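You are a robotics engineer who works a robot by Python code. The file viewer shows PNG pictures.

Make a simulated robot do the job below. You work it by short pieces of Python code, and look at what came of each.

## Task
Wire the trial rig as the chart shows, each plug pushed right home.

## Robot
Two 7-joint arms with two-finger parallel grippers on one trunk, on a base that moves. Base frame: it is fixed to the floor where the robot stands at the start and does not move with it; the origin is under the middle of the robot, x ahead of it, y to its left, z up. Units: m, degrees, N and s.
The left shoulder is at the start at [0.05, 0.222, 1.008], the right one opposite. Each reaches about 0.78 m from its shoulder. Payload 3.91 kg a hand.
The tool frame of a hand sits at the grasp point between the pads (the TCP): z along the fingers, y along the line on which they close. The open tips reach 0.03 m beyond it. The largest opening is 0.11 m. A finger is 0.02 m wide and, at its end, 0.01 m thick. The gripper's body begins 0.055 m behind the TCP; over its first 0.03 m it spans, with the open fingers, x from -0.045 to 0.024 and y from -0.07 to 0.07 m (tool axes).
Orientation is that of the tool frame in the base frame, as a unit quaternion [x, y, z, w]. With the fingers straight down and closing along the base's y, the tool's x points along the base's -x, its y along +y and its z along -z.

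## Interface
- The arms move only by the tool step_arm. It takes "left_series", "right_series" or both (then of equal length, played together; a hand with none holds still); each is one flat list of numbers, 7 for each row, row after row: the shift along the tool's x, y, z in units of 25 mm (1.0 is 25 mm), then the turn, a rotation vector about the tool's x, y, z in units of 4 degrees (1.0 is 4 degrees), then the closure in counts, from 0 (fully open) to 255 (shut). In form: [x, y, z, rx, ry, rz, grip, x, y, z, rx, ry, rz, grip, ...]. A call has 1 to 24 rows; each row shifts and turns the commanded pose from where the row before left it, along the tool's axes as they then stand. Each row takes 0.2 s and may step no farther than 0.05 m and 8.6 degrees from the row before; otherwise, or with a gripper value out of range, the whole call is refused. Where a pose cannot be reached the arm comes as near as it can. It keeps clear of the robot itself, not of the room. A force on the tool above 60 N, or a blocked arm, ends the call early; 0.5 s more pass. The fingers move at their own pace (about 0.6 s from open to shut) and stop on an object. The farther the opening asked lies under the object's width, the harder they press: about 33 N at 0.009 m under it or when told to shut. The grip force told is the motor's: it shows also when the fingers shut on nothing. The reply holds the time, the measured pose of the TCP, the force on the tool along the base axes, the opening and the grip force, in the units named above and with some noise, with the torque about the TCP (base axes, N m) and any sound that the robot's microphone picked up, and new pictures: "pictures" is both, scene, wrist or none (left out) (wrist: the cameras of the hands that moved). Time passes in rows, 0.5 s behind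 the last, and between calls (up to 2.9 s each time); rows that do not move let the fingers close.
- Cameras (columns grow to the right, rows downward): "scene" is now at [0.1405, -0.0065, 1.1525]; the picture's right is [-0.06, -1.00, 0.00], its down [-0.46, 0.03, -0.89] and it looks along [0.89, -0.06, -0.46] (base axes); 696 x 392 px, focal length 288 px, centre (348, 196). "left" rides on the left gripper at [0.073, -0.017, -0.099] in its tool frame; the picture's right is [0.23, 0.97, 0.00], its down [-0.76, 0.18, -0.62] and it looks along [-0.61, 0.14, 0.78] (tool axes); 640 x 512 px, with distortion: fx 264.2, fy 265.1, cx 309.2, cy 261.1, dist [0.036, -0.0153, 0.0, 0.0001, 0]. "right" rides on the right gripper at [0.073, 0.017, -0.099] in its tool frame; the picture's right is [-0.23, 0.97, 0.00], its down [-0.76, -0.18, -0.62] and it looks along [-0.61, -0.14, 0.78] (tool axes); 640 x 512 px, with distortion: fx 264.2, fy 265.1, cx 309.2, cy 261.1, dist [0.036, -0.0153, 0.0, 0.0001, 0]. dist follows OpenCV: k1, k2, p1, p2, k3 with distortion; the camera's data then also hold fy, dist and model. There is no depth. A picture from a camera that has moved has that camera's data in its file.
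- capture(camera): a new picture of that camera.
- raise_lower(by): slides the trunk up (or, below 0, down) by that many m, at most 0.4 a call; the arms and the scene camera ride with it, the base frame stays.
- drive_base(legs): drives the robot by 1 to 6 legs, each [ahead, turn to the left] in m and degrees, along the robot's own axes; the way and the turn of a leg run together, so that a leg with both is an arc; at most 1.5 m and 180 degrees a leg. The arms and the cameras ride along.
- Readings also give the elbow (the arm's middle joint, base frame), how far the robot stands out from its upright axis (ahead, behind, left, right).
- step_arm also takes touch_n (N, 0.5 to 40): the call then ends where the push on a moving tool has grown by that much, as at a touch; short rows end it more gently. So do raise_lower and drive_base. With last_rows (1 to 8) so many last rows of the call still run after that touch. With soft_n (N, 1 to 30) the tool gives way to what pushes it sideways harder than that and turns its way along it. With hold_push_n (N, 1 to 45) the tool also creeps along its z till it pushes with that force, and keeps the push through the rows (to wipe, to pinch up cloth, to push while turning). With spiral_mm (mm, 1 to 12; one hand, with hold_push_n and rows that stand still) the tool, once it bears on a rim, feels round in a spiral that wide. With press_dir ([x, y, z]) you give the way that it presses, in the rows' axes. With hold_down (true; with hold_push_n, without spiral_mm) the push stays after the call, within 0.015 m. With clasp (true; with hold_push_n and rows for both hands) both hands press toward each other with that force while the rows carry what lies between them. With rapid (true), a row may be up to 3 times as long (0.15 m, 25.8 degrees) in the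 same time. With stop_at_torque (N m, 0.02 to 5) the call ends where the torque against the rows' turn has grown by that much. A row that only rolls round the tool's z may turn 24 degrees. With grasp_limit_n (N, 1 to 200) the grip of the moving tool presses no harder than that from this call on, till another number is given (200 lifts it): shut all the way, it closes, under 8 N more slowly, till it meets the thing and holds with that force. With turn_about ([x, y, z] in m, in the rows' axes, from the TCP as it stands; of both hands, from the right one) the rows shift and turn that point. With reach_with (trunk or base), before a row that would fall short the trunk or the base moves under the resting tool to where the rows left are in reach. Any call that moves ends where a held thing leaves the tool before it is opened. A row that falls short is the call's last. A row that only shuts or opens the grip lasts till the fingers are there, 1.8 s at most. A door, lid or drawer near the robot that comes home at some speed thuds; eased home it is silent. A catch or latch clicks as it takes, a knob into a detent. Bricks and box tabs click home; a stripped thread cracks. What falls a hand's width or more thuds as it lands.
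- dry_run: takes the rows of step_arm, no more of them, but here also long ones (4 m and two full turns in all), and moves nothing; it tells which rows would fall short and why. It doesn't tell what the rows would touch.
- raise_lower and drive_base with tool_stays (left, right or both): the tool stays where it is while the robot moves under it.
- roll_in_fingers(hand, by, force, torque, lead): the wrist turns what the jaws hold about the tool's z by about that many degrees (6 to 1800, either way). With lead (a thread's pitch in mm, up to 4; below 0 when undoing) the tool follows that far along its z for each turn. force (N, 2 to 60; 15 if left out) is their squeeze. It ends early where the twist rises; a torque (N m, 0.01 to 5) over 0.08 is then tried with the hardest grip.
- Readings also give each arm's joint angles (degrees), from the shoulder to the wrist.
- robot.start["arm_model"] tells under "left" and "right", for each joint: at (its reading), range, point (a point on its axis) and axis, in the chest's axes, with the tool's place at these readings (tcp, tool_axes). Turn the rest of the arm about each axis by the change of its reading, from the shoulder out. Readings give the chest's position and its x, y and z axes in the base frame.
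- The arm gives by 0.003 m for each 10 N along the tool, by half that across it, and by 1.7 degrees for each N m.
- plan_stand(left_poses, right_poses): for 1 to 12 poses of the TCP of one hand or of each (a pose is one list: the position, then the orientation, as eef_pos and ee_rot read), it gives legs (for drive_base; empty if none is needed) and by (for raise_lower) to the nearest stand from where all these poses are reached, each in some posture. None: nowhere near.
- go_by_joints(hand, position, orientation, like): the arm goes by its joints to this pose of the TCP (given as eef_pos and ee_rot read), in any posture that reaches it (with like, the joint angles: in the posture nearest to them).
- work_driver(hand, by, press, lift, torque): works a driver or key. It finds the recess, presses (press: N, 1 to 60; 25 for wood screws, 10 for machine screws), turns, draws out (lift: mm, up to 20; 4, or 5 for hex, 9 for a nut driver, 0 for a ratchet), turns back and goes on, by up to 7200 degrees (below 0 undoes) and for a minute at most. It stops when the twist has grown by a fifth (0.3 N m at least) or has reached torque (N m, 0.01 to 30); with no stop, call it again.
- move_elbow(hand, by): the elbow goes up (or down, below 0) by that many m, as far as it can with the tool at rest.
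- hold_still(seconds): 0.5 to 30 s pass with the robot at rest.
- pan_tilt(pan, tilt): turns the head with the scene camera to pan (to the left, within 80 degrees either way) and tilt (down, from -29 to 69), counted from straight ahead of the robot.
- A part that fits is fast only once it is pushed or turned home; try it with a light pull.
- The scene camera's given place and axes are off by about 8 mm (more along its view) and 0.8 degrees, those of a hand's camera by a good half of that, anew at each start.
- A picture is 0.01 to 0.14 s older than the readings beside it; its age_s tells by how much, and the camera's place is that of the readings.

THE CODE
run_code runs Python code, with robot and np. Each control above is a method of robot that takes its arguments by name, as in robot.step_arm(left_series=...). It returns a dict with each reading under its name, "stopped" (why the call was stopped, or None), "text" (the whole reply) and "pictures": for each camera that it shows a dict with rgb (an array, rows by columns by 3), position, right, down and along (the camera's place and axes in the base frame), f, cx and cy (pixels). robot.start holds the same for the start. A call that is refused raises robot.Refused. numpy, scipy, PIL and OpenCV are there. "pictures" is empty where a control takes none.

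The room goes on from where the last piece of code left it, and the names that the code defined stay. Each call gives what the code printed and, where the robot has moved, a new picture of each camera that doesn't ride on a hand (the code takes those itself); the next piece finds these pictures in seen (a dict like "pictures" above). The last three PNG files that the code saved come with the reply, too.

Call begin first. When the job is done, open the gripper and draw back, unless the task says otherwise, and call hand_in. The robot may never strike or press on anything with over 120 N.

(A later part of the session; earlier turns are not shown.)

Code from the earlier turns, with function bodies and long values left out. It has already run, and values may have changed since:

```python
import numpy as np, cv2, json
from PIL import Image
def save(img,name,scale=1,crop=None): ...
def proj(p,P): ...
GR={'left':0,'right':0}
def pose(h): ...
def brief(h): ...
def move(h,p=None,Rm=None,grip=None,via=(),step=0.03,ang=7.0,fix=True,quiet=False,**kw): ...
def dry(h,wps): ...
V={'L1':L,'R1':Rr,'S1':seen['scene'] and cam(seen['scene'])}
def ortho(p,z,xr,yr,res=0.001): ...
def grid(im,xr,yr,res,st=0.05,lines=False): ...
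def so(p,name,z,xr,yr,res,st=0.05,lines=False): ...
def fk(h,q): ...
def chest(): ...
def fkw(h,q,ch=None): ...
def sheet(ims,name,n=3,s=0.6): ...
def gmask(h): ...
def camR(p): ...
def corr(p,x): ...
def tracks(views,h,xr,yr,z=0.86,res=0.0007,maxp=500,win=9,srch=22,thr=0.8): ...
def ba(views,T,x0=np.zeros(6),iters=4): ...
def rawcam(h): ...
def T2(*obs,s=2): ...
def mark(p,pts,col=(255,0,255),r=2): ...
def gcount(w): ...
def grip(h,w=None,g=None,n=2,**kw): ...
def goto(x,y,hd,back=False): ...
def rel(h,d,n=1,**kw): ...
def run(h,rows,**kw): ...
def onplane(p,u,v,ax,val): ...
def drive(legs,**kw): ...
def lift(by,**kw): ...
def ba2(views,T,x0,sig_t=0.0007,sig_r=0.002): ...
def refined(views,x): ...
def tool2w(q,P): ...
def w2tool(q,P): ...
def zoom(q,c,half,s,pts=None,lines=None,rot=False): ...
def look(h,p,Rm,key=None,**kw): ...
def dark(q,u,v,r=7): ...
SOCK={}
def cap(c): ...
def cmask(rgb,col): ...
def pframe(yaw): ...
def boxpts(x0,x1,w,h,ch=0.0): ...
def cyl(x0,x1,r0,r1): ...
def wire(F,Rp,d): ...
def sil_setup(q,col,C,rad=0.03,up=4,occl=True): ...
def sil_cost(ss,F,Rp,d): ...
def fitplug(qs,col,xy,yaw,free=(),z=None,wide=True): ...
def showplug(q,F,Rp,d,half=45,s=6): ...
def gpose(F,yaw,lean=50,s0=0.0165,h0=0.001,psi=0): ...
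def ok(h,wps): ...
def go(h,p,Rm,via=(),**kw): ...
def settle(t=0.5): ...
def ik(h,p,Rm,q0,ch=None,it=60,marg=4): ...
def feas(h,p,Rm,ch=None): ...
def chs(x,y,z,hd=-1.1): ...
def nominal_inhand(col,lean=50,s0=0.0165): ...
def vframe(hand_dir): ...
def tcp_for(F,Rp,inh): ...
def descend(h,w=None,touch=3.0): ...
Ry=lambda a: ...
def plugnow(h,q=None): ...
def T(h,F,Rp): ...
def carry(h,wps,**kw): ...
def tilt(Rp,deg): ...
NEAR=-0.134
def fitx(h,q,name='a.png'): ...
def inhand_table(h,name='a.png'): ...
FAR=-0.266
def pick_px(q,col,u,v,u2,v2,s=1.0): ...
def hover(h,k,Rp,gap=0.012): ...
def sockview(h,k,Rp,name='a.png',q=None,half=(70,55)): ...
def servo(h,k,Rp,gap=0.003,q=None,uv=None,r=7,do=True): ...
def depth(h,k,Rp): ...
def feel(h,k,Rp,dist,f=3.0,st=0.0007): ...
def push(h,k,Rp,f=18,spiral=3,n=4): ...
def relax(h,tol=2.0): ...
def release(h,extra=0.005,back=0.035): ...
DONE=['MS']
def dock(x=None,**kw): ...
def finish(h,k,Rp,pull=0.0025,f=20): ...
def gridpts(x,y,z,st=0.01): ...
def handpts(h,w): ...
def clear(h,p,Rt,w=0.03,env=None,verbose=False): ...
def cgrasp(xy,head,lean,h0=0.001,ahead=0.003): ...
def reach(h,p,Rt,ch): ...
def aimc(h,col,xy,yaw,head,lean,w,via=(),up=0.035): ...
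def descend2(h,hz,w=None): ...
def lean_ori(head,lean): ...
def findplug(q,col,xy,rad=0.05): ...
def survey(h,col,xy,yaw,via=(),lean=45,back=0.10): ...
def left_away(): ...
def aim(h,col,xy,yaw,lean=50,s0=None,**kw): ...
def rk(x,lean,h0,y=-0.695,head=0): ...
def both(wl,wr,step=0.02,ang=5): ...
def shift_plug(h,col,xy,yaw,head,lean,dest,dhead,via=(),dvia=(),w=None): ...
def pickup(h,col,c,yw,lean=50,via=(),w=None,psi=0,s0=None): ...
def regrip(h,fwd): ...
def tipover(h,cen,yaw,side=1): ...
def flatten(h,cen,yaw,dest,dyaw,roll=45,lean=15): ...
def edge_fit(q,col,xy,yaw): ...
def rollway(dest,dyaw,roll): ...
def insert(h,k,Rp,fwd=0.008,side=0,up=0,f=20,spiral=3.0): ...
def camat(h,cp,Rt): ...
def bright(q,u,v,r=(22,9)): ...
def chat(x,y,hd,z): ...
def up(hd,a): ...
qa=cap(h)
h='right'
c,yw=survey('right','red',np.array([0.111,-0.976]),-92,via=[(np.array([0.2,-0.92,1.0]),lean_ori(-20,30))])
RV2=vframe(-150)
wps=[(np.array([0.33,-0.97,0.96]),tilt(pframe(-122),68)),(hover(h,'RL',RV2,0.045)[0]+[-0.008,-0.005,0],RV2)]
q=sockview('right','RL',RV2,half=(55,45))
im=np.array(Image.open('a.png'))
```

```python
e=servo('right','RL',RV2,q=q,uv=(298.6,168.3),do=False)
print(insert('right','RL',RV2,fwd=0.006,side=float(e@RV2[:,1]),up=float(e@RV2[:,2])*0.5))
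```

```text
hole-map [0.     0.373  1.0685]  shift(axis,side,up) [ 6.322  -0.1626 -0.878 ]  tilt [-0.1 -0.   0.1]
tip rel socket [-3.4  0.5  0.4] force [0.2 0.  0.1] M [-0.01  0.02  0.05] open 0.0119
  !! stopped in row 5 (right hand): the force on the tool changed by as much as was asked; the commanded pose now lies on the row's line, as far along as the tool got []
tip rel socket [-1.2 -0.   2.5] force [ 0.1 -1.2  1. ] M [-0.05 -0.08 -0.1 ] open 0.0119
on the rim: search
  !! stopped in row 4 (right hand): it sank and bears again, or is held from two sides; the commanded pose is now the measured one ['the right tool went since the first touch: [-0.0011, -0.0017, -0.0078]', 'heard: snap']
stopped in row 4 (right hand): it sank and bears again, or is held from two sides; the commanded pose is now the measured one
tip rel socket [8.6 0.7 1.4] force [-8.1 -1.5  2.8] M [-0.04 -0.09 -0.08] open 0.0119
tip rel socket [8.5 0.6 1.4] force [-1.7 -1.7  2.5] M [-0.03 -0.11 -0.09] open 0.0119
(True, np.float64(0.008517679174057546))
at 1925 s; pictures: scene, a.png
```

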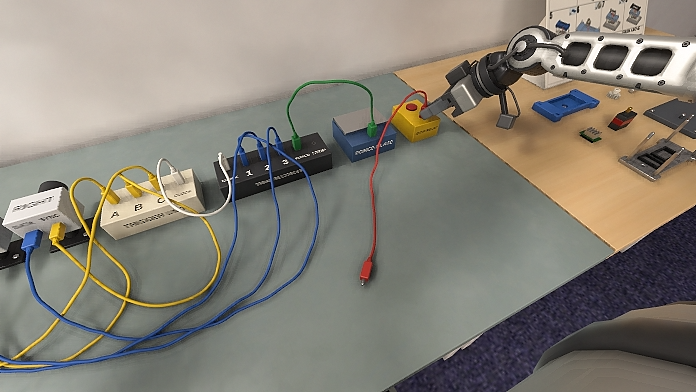

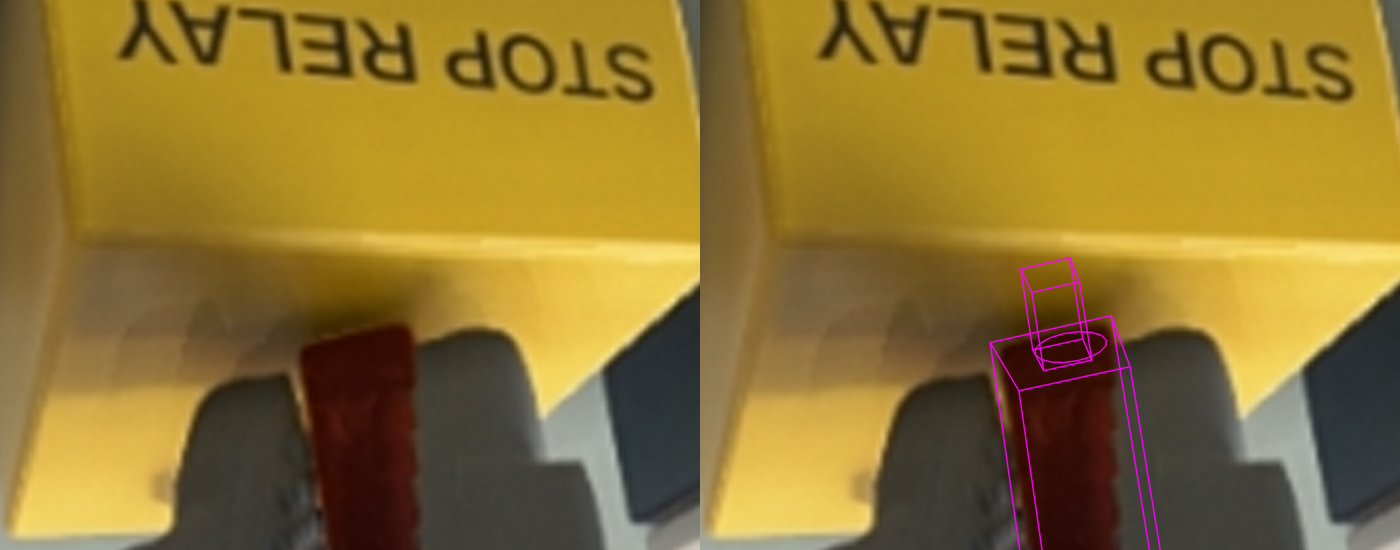

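```python
q=finish('right','RL',RV2); save(zoom(q,proj(q,SOCK['RL']+[0,0,0.015]),(90,60),6,rot=True),'a.png')
h='right'; p_,R_=pose(h); go(h,p_-R_[:,2]*0.07,R_,fix=False,quiet=True,step=0.02); GR[h]=0
go(h,[0.27,-0.93,1.08],lean_ori(-70,0),fix=False,quiet=True)
dock(-0.25,tool_stays='right')
p,Rt=camat(h,[0.20,-0.72,1.18],lean_ori(0,15)); go(h,p,Rt,fix=False); settle(); q=cap(h)
save(q,'b.png',2,(0,0,640,360))
c,yw=findplug(q,'red',np.array([0.15,-0.64])); F,yw,_=fitplug(q,'red',c,yw); c=(F-pframe(yw)[:,0]*0.0135)[:2]; print(c,yw)
```

```text
tip rel socket [8.5 0.6 1.4] force [-1.7 -1.7  2.5] M [-0.03 -0.11 -0.09] open 0.0119
pull: tip rel socket [8.4 0.7 1.4] force [ 1.6 -2.   1. ] M [-0.02 -0.11 -0.07] open 0.0119
tip rel socket [8.5 0.9 1. ] force [-14.8  -3.8   6.8] M [-0.08  0.07 -0.14] open 0.0119
press: tip rel socket [8.6 1.7 0.3] force [-19.6  -4.4   8.3] M [-0.1   0.05 -0.18] open 0.0119
relaxed [0.3 2.2 6.6]
open 0.0177 [0.2 0.2 0. ]
base [-0.2559 -0.4974] -1.0 1.1199 dt 3.0 []
right p=[ 0.1551 -0.7038  1.0679] z=[ 0.2614 -0.0032 -0.9652] y=[-0.0015 -1.      0.0029] F=[ 0.285  0.137 -0.4  ] open=0.1099 gf=0.0 q=[103.3, 52.5, -77.1, 116.4, -85.8, 100.6, 63.3] elb=[-0.0195 -0.9454  1.1616]
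[ 0.1543 -0.6502] 135.54219411229946
at 1948 s; pictures: scene, a.png, b.png
```

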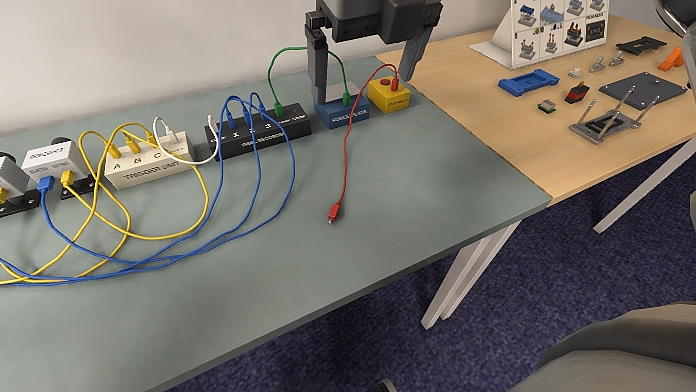

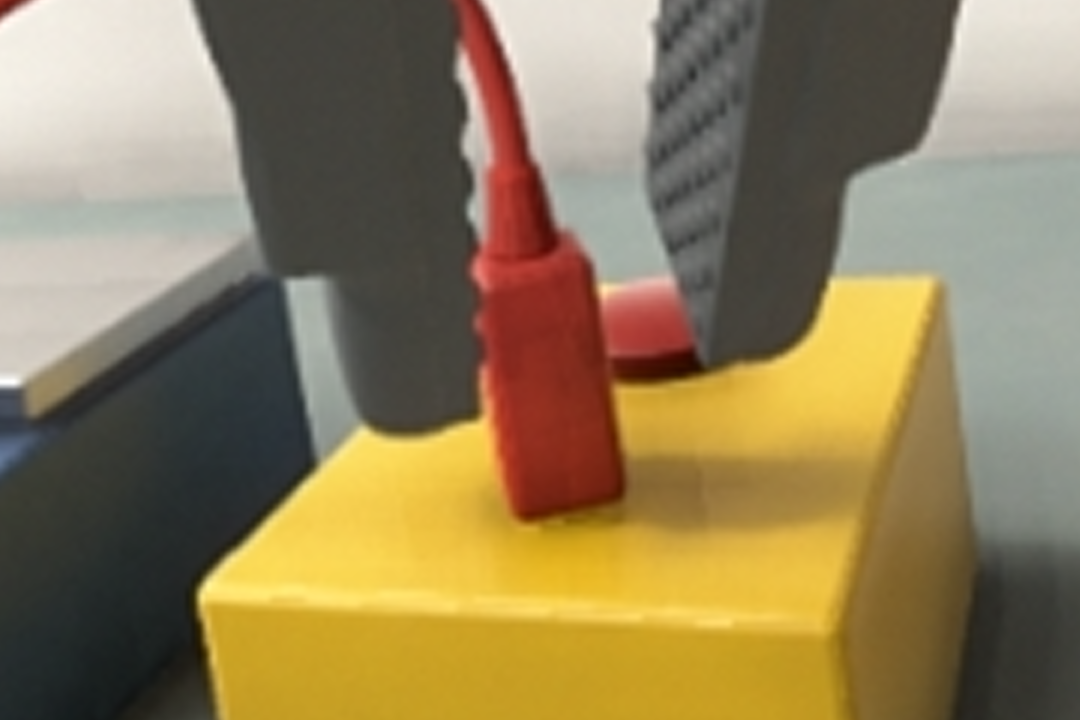

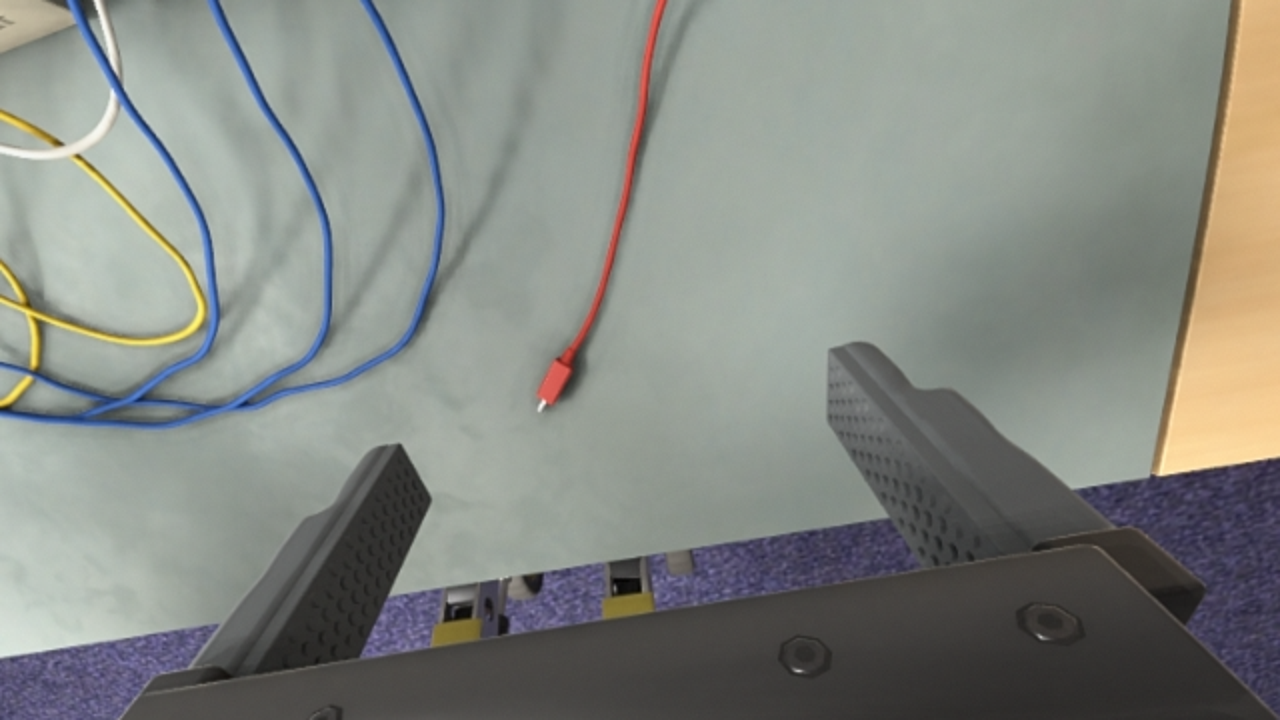

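```python
via=[(np.array([0.17,-0.72,1.03]),lean_ori(70,20))]
for psi in (0,-15,-25,-35):
    p,Rt=gpose(F,yw,50,0.0182,psi=psi)
    print(psi,dry('right',via+[(p-Rt[:,2]*0.06+[0,0,0.05],Rt),(p,Rt)])[:220])
c0,Rc0=chest(); ch=chat(NEAR,-0.497,-1.1,1.11)
for hd in (150,165,180,-165,-150):
    p,Rt=T('right',*hover('right','ST',vframe(hd),-0.0095)); print(hd,feas('right',p,Rt,ch), clear('right',p,Rt,0.018))
print(robot.start['arm_model']['right'].keys() if isinstance(robot.start['arm_model']['right'],dict) else '')
```

```text
0 every row is in reach
-15 every row is in reach
-25 every row is in reach
-35 every row is in reach
150 [ 105.4009   24.1048 -123.548    97.9169 -119.8711   72.9048  -66.3115] (0.0038, 'finger', 'rec')
165 [ 106.1974   31.2572 -124.2198  104.0094 -126.3537   64.0035  -77.1154] (0.0038, 'finger', 'rec')
180 [ 106.435    38.3247 -124.6073  106.9627 -129.515    53.2256  -91.3933] (0.0038, 'finger', 'rec')
-165 [ 106.7687   44.1193 -125.3202  106.6301 -126.0673   40.9377 -110.6641] (0.0038, 'finger', 'rec')
-150 [ 108.3347   47.0104 -128.0269  102.9862 -110.0577   28.6869 -139.4007] (0.0038, 'finger', 'rec')
dict_keys(['at', 'range', 'point', 'axis', 'slides', 'tcp', 'tool_axes'])
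at 1948 s; pictures: scene
```

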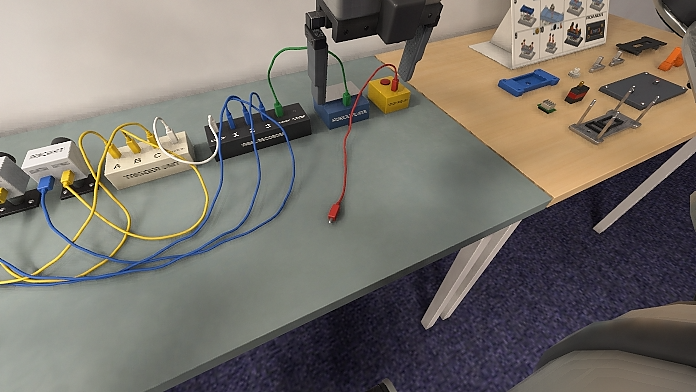

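```python
p,Rt=gpose(F,yw,50,0.0182,psi=-8)
q=pickup('right','red',c,yw,psi=-8,s0=0.0185,via=via+[(p-Rt[:,2]*0.05+[0,0,0.05],Rt)])
```

```text
plug [ 0.1454 -0.6396  0.8285] 135.4
right p=[ 0.1821 -0.6881  0.8712] z=[-0.4704  0.6045 -0.6429] y=[ 0.7908  0.612  -0.0032] F=[ 1.0616  0.054  -0.6   ] open=0.029 gf=0.0 q=[66.0, 42.4, -72.7, 71.2, -57.9, 95.9, -101.4] elb=[ 0.0052 -0.9093  1.0206]
  !! stopped in row 10 (right hand): the force on the tool changed by as much as was asked; the commanded pose now lies on the row's line, as far along as the tool got []
table at [-1.4269 -1.4248 -1.1227] [0.0718 0.0696 0.7   ]
now [-1.4787 -0.2218  0.6773] [-0.1629 -0.0187 -0.51  ]
in hand F [ 5.9081 -1.0123 38.8173] axis [ 0.6412 -0.      0.7674] open 0.0118 gf 33.3
right p=[ 0.1669 -0.6657  0.8492] z=[-0.4691  0.607  -0.6415] y=[ 0.7924  0.61   -0.0024] F=[ 0.0651 -0.3546  0.9   ] open=0.0118 gf=33.3 q=[62.7, 42.2, -73.1, 75.2, -59.2, 91.2, -100.0] elb=[-0.0013 -0.9082  1.0112]
front face ahead of finger corner 4.5265519515891315
at 1961 s; pictures: scene, a.png
```

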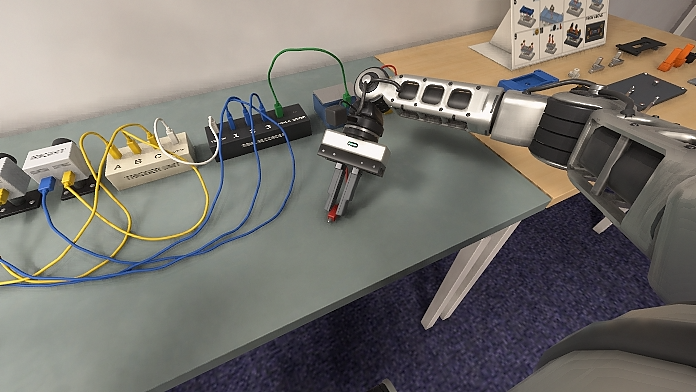

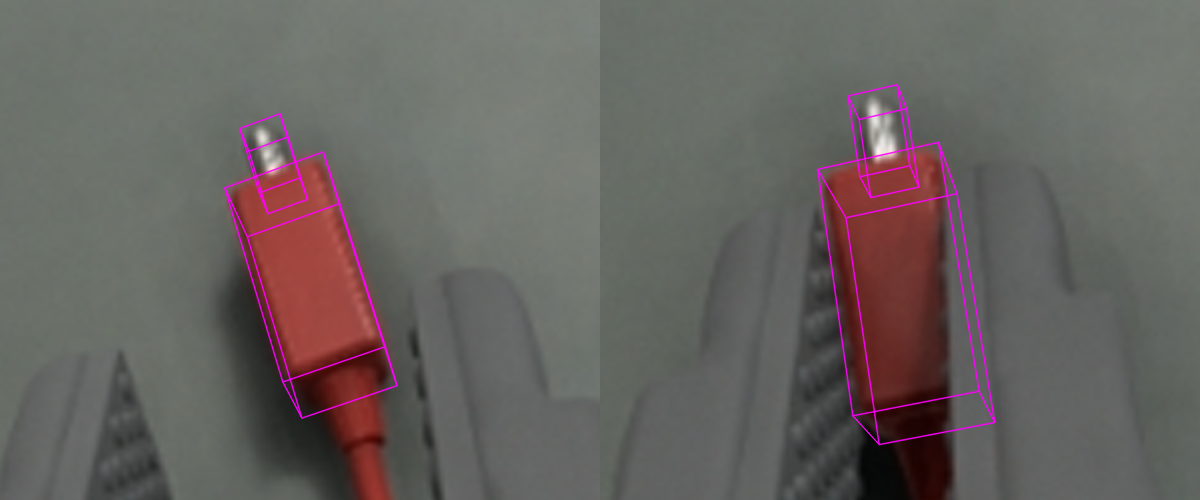

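```python
RV3=vframe(183)
carry(h,[(np.array([0.16,-0.655,0.87]),pframe(128)),(np.array([0.22,-0.69,0.92]),tilt(pframe(140),35)),(np.array([0.30,-0.70,0.935]),tilt(pframe(160),70))],step=0.012,ang=5)
dock(tool_stays='right')
wps=[(np.array([0.37,-0.695,0.925]),RV3),hover(h,'ST',RV3,0.035)]
print(dry(h,[T(h,*w) for w in wps+[hover('right','ST',RV3,-0.012)]])); print(brief(h))
```

```text
right p=[ 0.2951 -0.697   0.9733] z=[ 0.3224 -0.1219 -0.9387] y=[ 0.3419  0.9397 -0.0046] F=[ 0.0696 -0.0718 -0.3   ] open=0.0117 gf=33.3 q=[90.2, 36.8, -83.3, 89.6, -109.1, 90.5, -109.5] elb=[ 0.0415 -0.8878  1.119 ]
base [-0.1515 -0.5031] -1.4 1.1127 dt 2.7 []
base [-0.1329 -0.4992] -0.9 1.1131 dt 1.2 []
every row is in reach
right p=[ 0.294  -0.6981  0.9711] z=[ 0.3205 -0.1212 -0.9395] y=[ 0.344   0.9389 -0.0038] F=[-0.3457  0.5005 -0.4   ] open=0.0117 gf=33.3 q=[89.3, 49.1, -81.6, 120.4, -106.6, 97.0, -91.9] elb=[ 0.1197 -0.9379  1.1131]
at 1969 s; pictures: scene
```

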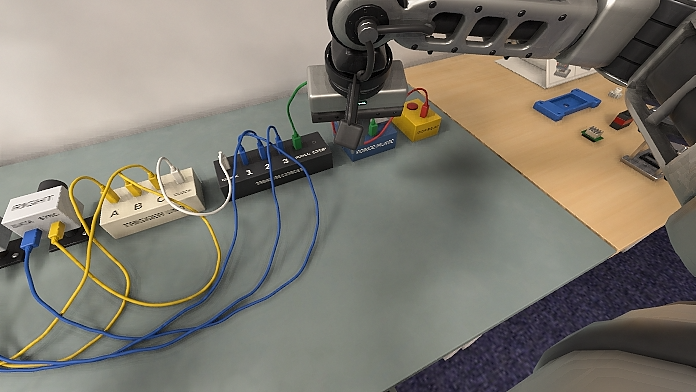

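```python
carry('right',wps[:1],step=0.012,ang=4); settle(); q=cap(h); save(q,'b.png',2,(0,0,640,360))
```

```text
right p=[ 0.3516 -0.6966  0.9599] z=[ 0.6415  0.0168 -0.767 ] y=[-0.0321  0.9995 -0.0049] F=[ 0.2088 -0.2154  0.    ] open=0.0117 gf=33.3 q=[84.6, 54.8, -85.4, 122.8, -129.6, 75.7, -111.0] elb=[ 0.0958 -0.9578  1.0975]
at 1972 s; pictures: scene, b.png
```

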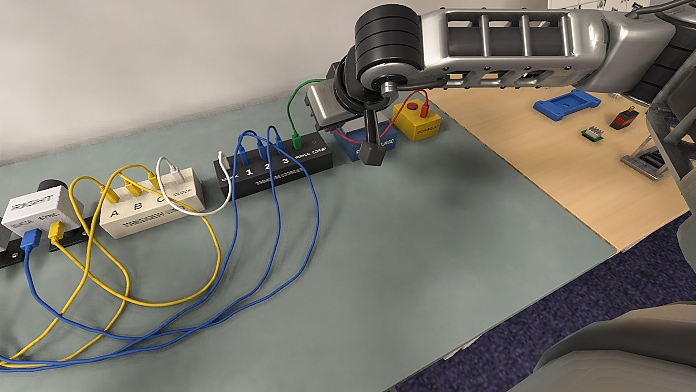

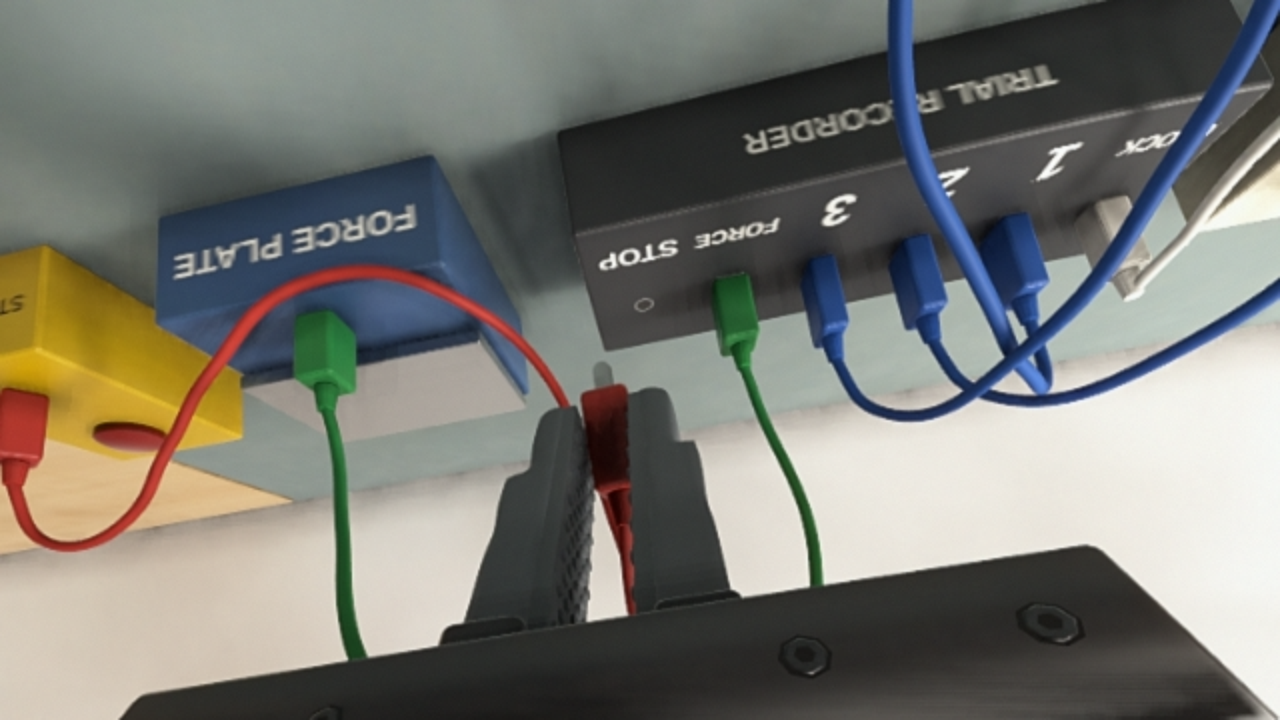

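```python
carry('right',[hover('right','ST',RV3,0.035),hover('right','ST',RV3,0.009)],step=0.006,fix=True,touch_n=4)
q=sockview('right','ST',RV3,half=(55,45)); print(proj(q,SOCK['ST'])); depth(h,'ST',RV3)
im=np.array(Image.open('a.png')); save(im,'a.png',1.25); save(q['rgb'][::-1,::-1],'b.png',2,(0,152,640,512))
```

```text
right p=[ 0.4077 -0.6818  0.9149] z=[ 0.6377  0.0233 -0.7699] y=[-0.0265  0.9996  0.0084] F=[-0.1458 -0.2806 -0.7   ] open=0.0117 gf=33.2 q=[79.8, 46.1, -87.5, 107.4, -134.0, 68.3, -113.0] elb=[ 0.1246 -0.9274  1.075 ]
[300.0478 167.4208]
tip rel socket [-9.8  1.3  1. ] force [ 0.  -0.4 -0.1] M [ 0.   -0.02 -0.01] open 0.0117
at 1977 s; pictures: scene, a.png, b.png
```

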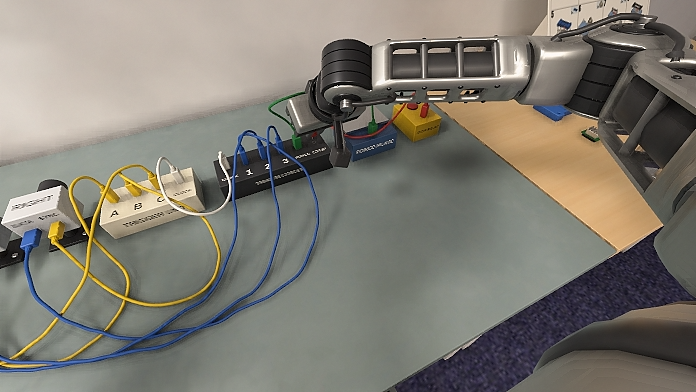

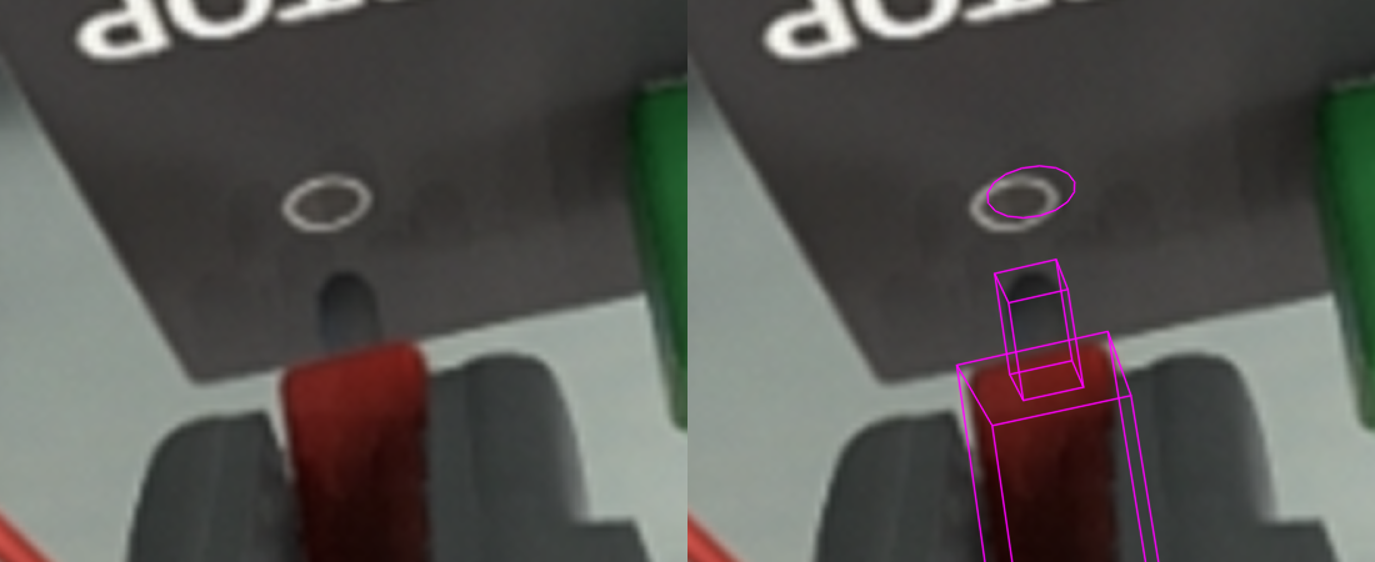

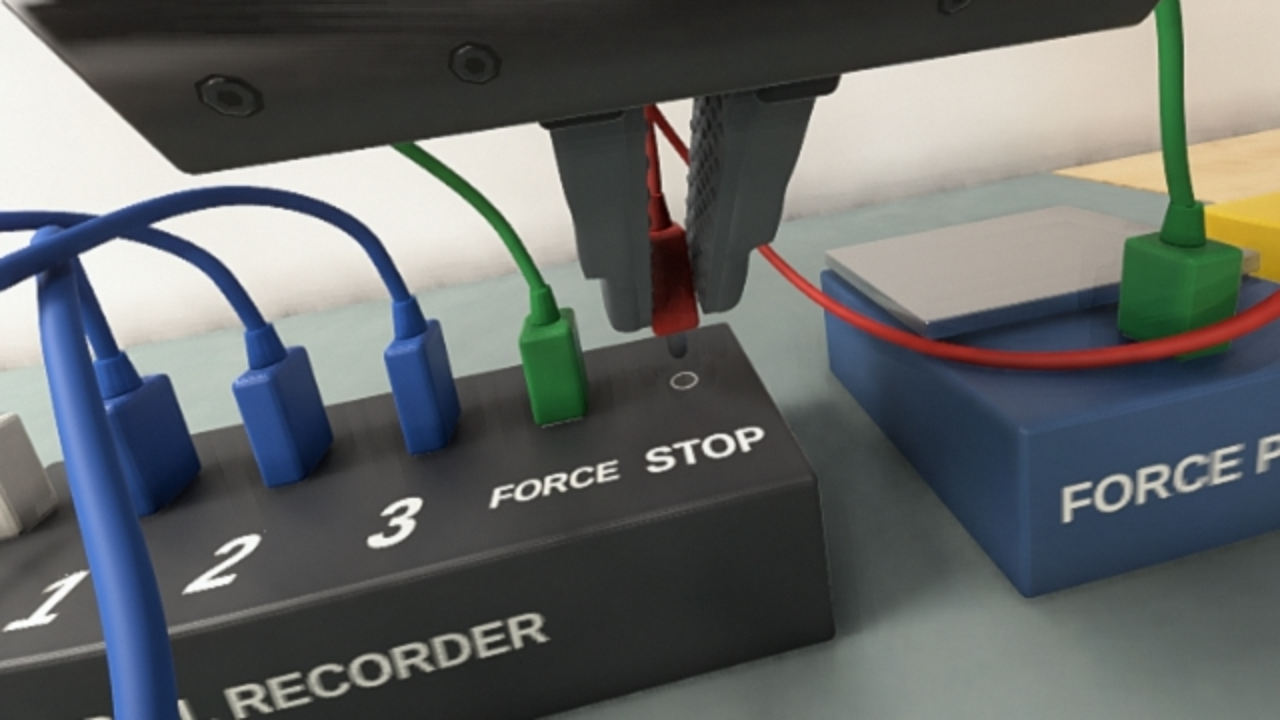

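```python
e=servo('right','ST',RV3,q=q,uv=(296.9,169.2),do=False)
print(insert('right','ST',RV3,fwd=0.006,side=float(e@RV3[:,1]),up=float(e@RV3[:,2])*0.5))
```

```text
hole-map [ 0.      2.0454 -0.9914]  shift(axis,side,up) [ 5.9394  0.9209 -1.8093]  tilt [-0.2 -0.2 -0.4]
tip rel socket [-2.6  1.8 -1.1] force [ 0.2 -0.4 -0.1] M [-0.01 -0.02  0.03] open 0.0117
  !! stopped in row 8 (right hand): the force on the tool changed by as much as was asked; the commanded pose now lies on the row's line, as far along as the tool got []
tip rel socket [1.1 0.5 0.5] force [-0.8 -2.   2. ] M [-0.01 -0.04 -0.06] open 0.0117
on the rim: search
  !! stopped in row 4 (right hand): it sank and bears again, or is held from two sides; the commanded pose is now the measured one ['the right tool went since the first touch: [-0.0021, -0.0013, -0.0079]', 'heard: snap']
stopped in row 4 (right hand): it sank and bears again, or is held from two sides; the commanded pose is now the measured one
tip rel socket [ 9.6 -0.2 -0.5] force [-9.4 -0.7  2.7] M [-0.02 -0.1  -0.05] open 0.0117
tip rel socket [ 9.6 -0.2 -0.5] force [-1.7 -1.3  2.8] M [-0.07 -0.08 -0.07] open 0.0117
(True, np.float64(0.009622115439784196))
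at 1985 s; pictures: scene, a.png
```

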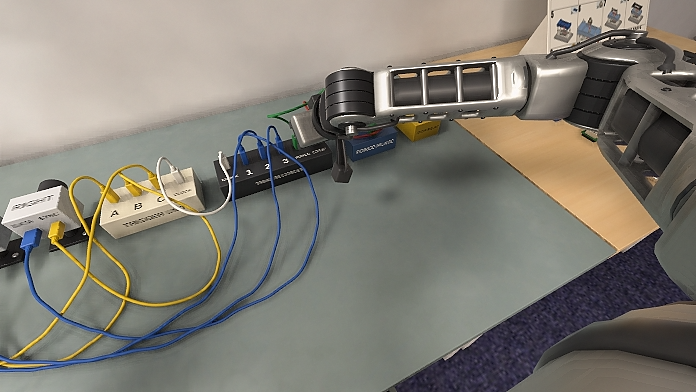

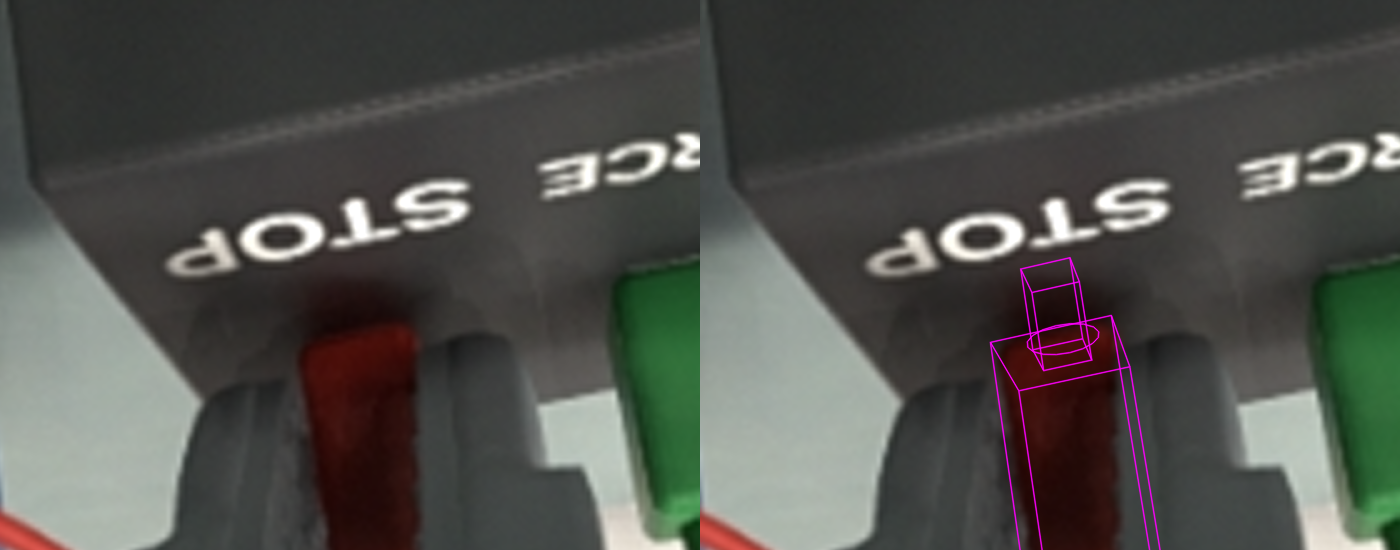

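```python
q=finish('right','ST',RV3); save(q['rgb'][::-1,::-1],'a.png',2,(0,152,640,512))
p_,R_=pose(h); r=rel(h,-R_[:,2]*0.02+np.array([-0.04,0,0]),n=8,touch_n=4); print(DONE)
```

```text
tip rel socket [ 9.6 -0.2 -0.5] force [-1.7 -1.3  2.8] M [-0.07 -0.08 -0.07] open 0.0117
pull: tip rel socket [ 9.5 -0.1 -0.6] force [ 3.  -0.6  0.4] M [-0.05 -0.07  0.03] open 0.0117
tip rel socket [ 9.6 -0.2 -0.9] force [-15.4   1.6   6.8] M [0.08 0.02 0.11] open 0.0117
press: tip rel socket [ 9.7 -0.2 -0.9] force [-19.    2.9   7.8] M [0.07 0.07 0.07] open 0.0117
relaxed [ 1.9 -0.6  7.5]
open 0.0178 [-0.4  0.2  0. ]
['MS', 'A', 'RS', 'B', 'LS', 'C', 'TC', 'RC', 'RD', 'D1', 'LD', 'D2', 'MD', 'D3', 'FO', 'PL', 'RL', 'ST']
at 2000 s; pictures: scene, a.png
```

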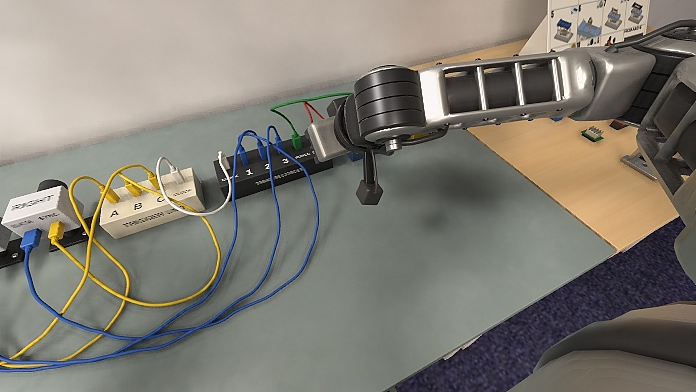

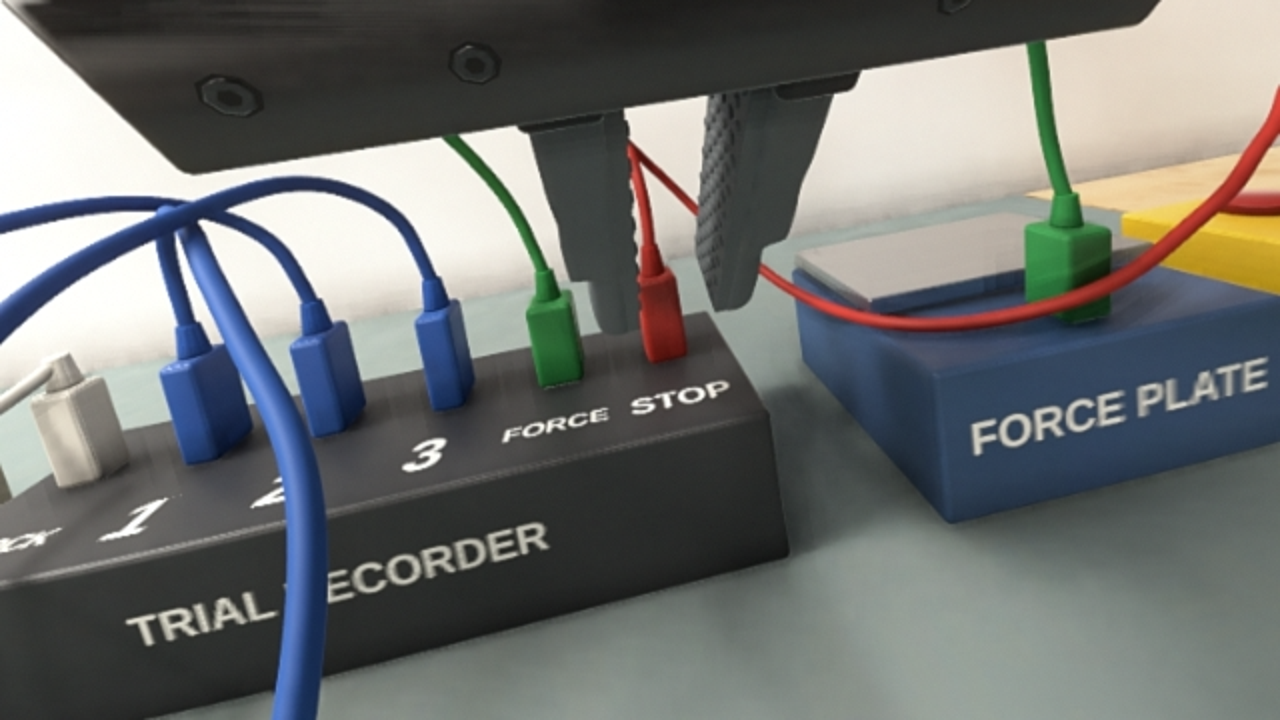

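```python
p_,R_=pose(h); go(h,p_+[-0.03,-0.06,0.02],R_,fix=False,quiet=True,step=0.015)
dock(FAR,tool_stays='right')
def lowcam(h,cp,hd,pitch=25):
    a=pframe(hd)[:,0]; z=a*np.cos(np.radians(pitch))+np.array([0,0,-np.sin(np.radians(pitch))]); x=-a*np.sin(np.radians(pitch))+np.array([0,0,-np.cos(np.radians(pitch))])
    return camat(h,cp,np.stack([x,np.cross(z,x),z],1))
p,Rt=lowcam(h,[0.21,-0.79,0.878],0,28); print(p,clear(h,p,Rt,0.02,verbose=True)); print(dry(h,[(p+[0,0,0.04],Rt),(p,Rt)]))
```

```text
base [-0.2677 -0.495 ] -1.1 1.1156 dt 3.3 []
[ 0.3317 -0.807   0.896 ] [(0.0206, 'cam', 'table'), (0.0227, 'finger', 'plate'), (0.0661, 'finger', 'relay')]
every row is in reach
at 2004 s; pictures: scene
```

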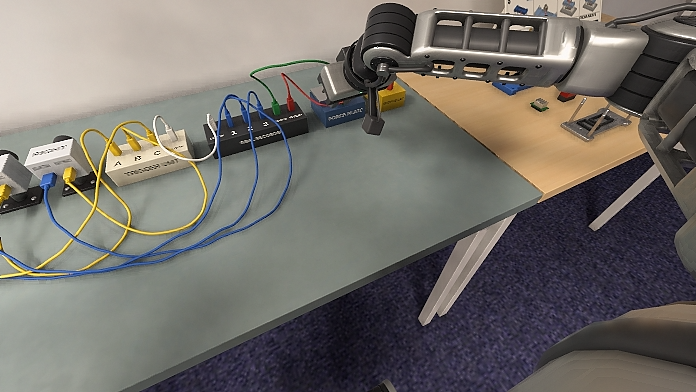

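```python
ims=[]
for y in (-0.74,-0.85):
    p,Rt=lowcam(h,[0.185,y,0.877],0,28); go(h,p,Rt,via=[(p+[0,0,0.03],Rt)] if y==-0.74 else [],fix=False,quiet=True,step=0.012,touch_n=5); settle(); q=cap(h); V['low%.2f'%y]=q
    print(q['position'])
qa,qb=V['low-0.74'],V['low-0.85']
def crop(q,k,half=(28,30),s=6): return zoom(q,proj(q,SOCK[k]+[0,0,0.012]),half,s,rot=True)
save(np.vstack([np.hstack([crop(qa,k) for k in ('RC','D1','D2','D3')]),np.hstack([crop(qa,'FO'),crop(qa,'ST'),crop(qb,'PL'),crop(qb,'RL')])]),'a.png')
save(qa['rgb'][::-1,::-1],'b.png',2,(0,200,640,512))
```

```text
DRY: right hand would fall short: row 2 (row 2: joint 5 at its end (1 is at the shoulder); short by 0.026 m and 0.0 degrees; another posture of the arm reaches the last pose; with reach_with the robot looks for a place from which the rows are in reach)
Traceback (most recent call last):
  File "code243", line 3, in <module>
    p,Rt=lowcam(h,[0.185,y,0.877],0,28); go(h,p,Rt,via=[(p+[0,0,0.03],Rt)] if y==-0.74 else [],fix=False,quiet=True,step=0.012,touch_n=5); settle(); q=cap(h); V['low%.2f'%y]=q
                                         ~~^^^^^^^^^^^^^^^^^^^^^^^^^^^^^^^^^^^^^^^^^^^^^^^^^^^^^^^^^^^^^^^^^^^^^^^^^^^^^^^^^^^^^^^^^^^^^^
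  File "code42", line 14, in go
    if not ok(h,list(via)+[(p,Rm)]): raise RuntimeError('not in reach')
                                     ^^^^^^^^^^^^^^^^^^^^^^^^^^^^^^^^^^
RuntimeError: not in reach
at 2004 s; pictures: scene
```

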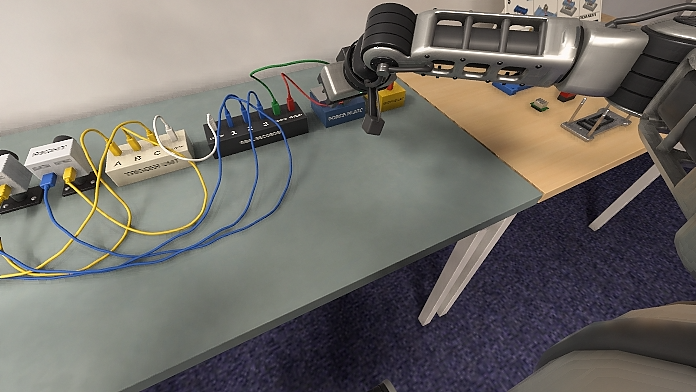

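```python
def tryview(h,cp,opts,name):
    for hd,pt in opts:
        p,Rt=lowcam(h,cp,hd,pt)
        if clear(h,p,Rt,0.02)[0]>0.015 and dry(h,[(p+[0,0,0.02],Rt),(p,Rt)]).startswith('every'):
            go(h,p,Rt,via=[(p+[0,0,0.02],Rt)],fix=False,quiet=True,step=0.012,touch_n=5); settle(); q=cap(h); V[name]=q; print(name,hd,pt,q['position']); return q
    print(name,'none')
qa=tryview(h,[0.185,-0.76,0.877],[(10,33),(15,36),(20,38),(25,40)],'lowA')
qb=tryview(h,[0.185,-0.87,0.877],[(0,33),(10,33),(15,36),(20,38)],'lowB')
def crop(q,k,half=(28,30),s=6): return zoom(q,proj(q,SOCK[k]+[0,0,0.012]),half,s,rot=True)
save(np.vstack([np.hstack([crop(qa,k) for k in ('RC','D1','D2','D3')]),np.hstack([crop(qa,'FO'),crop(qa,'ST'),crop(qb,'PL'),crop(qb,'RL')])]),'a.png')
save(qa['rgb'][::-1,::-1],'b.png',2,(0,200,640,512))
```

```text
lowA 10 33 [ 0.191  -0.7585  0.8817]
lowB 0 33 [ 0.1913 -0.871   0.8807]
at 2015 s; pictures: scene, a.png, b.png
```

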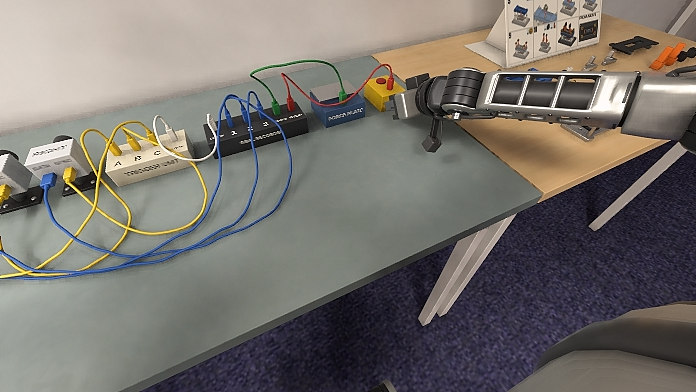

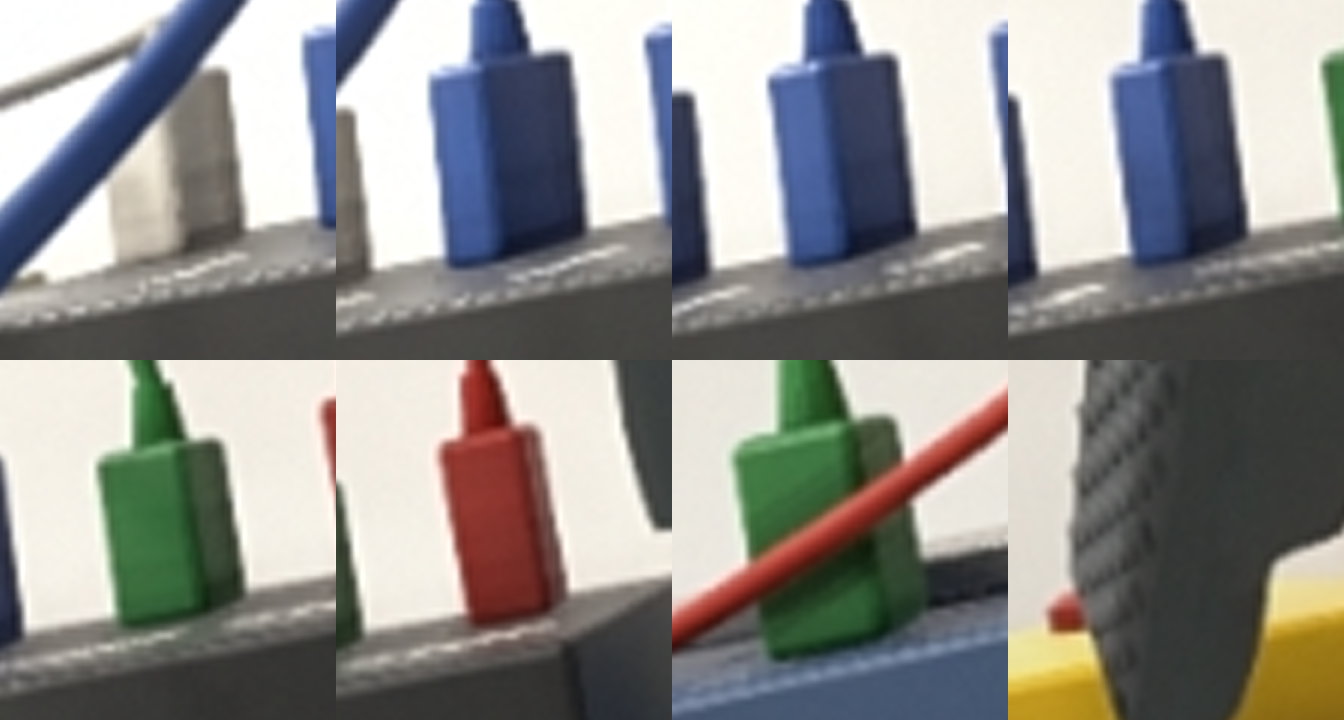

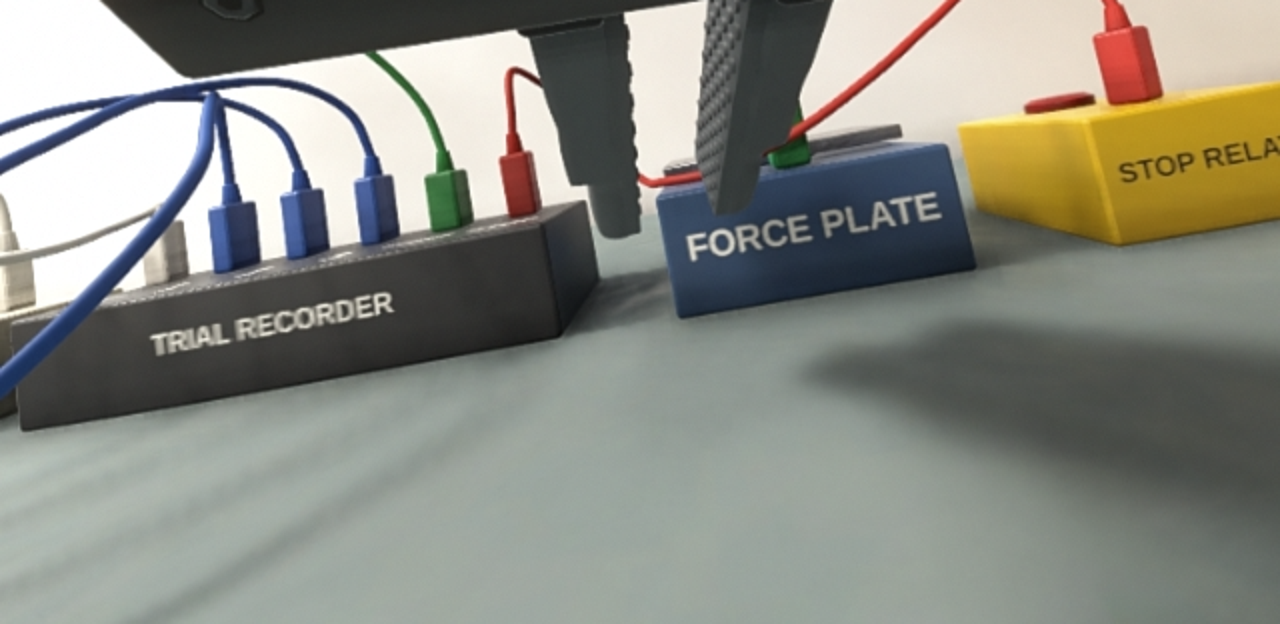

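```python
p_,R_=pose(h); go(h,p_+[-0.03,0,0.10],R_,fix=False,quiet=True,step=0.02)
for hd,pt in [(25,28),(30,33),(35,35)]:
    p,Rt=lowcam(h,[0.14,-0.47,0.945],hd,pt); t_=dry(h,[(p+[-0.02,-0.1,0.06],Rt),(p,Rt)]); print(hd,pt,p,t_[:100])
    if t_.startswith('every'): break
GR[h]=0
go(h,p,Rt,via=[(p+[-0.02,-0.1,0.06],Rt)],fix=False,quiet=True,step=0.02); settle(); q=cap(h); print(q['position'])
save(zoom(q,proj(q,(SOCK['B']+SOCK['C'])/2+[0,0,0.012]),(90,45),7,rot=True),'a.png')
save(q['rgb'][::-1,::-1],'b.png',2,(0,150,640,512))
```

```text
25 28 [ 0.2575 -0.434   0.963 ] every row is in reach
[ 0.1431 -0.4656  0.9473]
at 2023 s; pictures: scene, a.png, b.png
```

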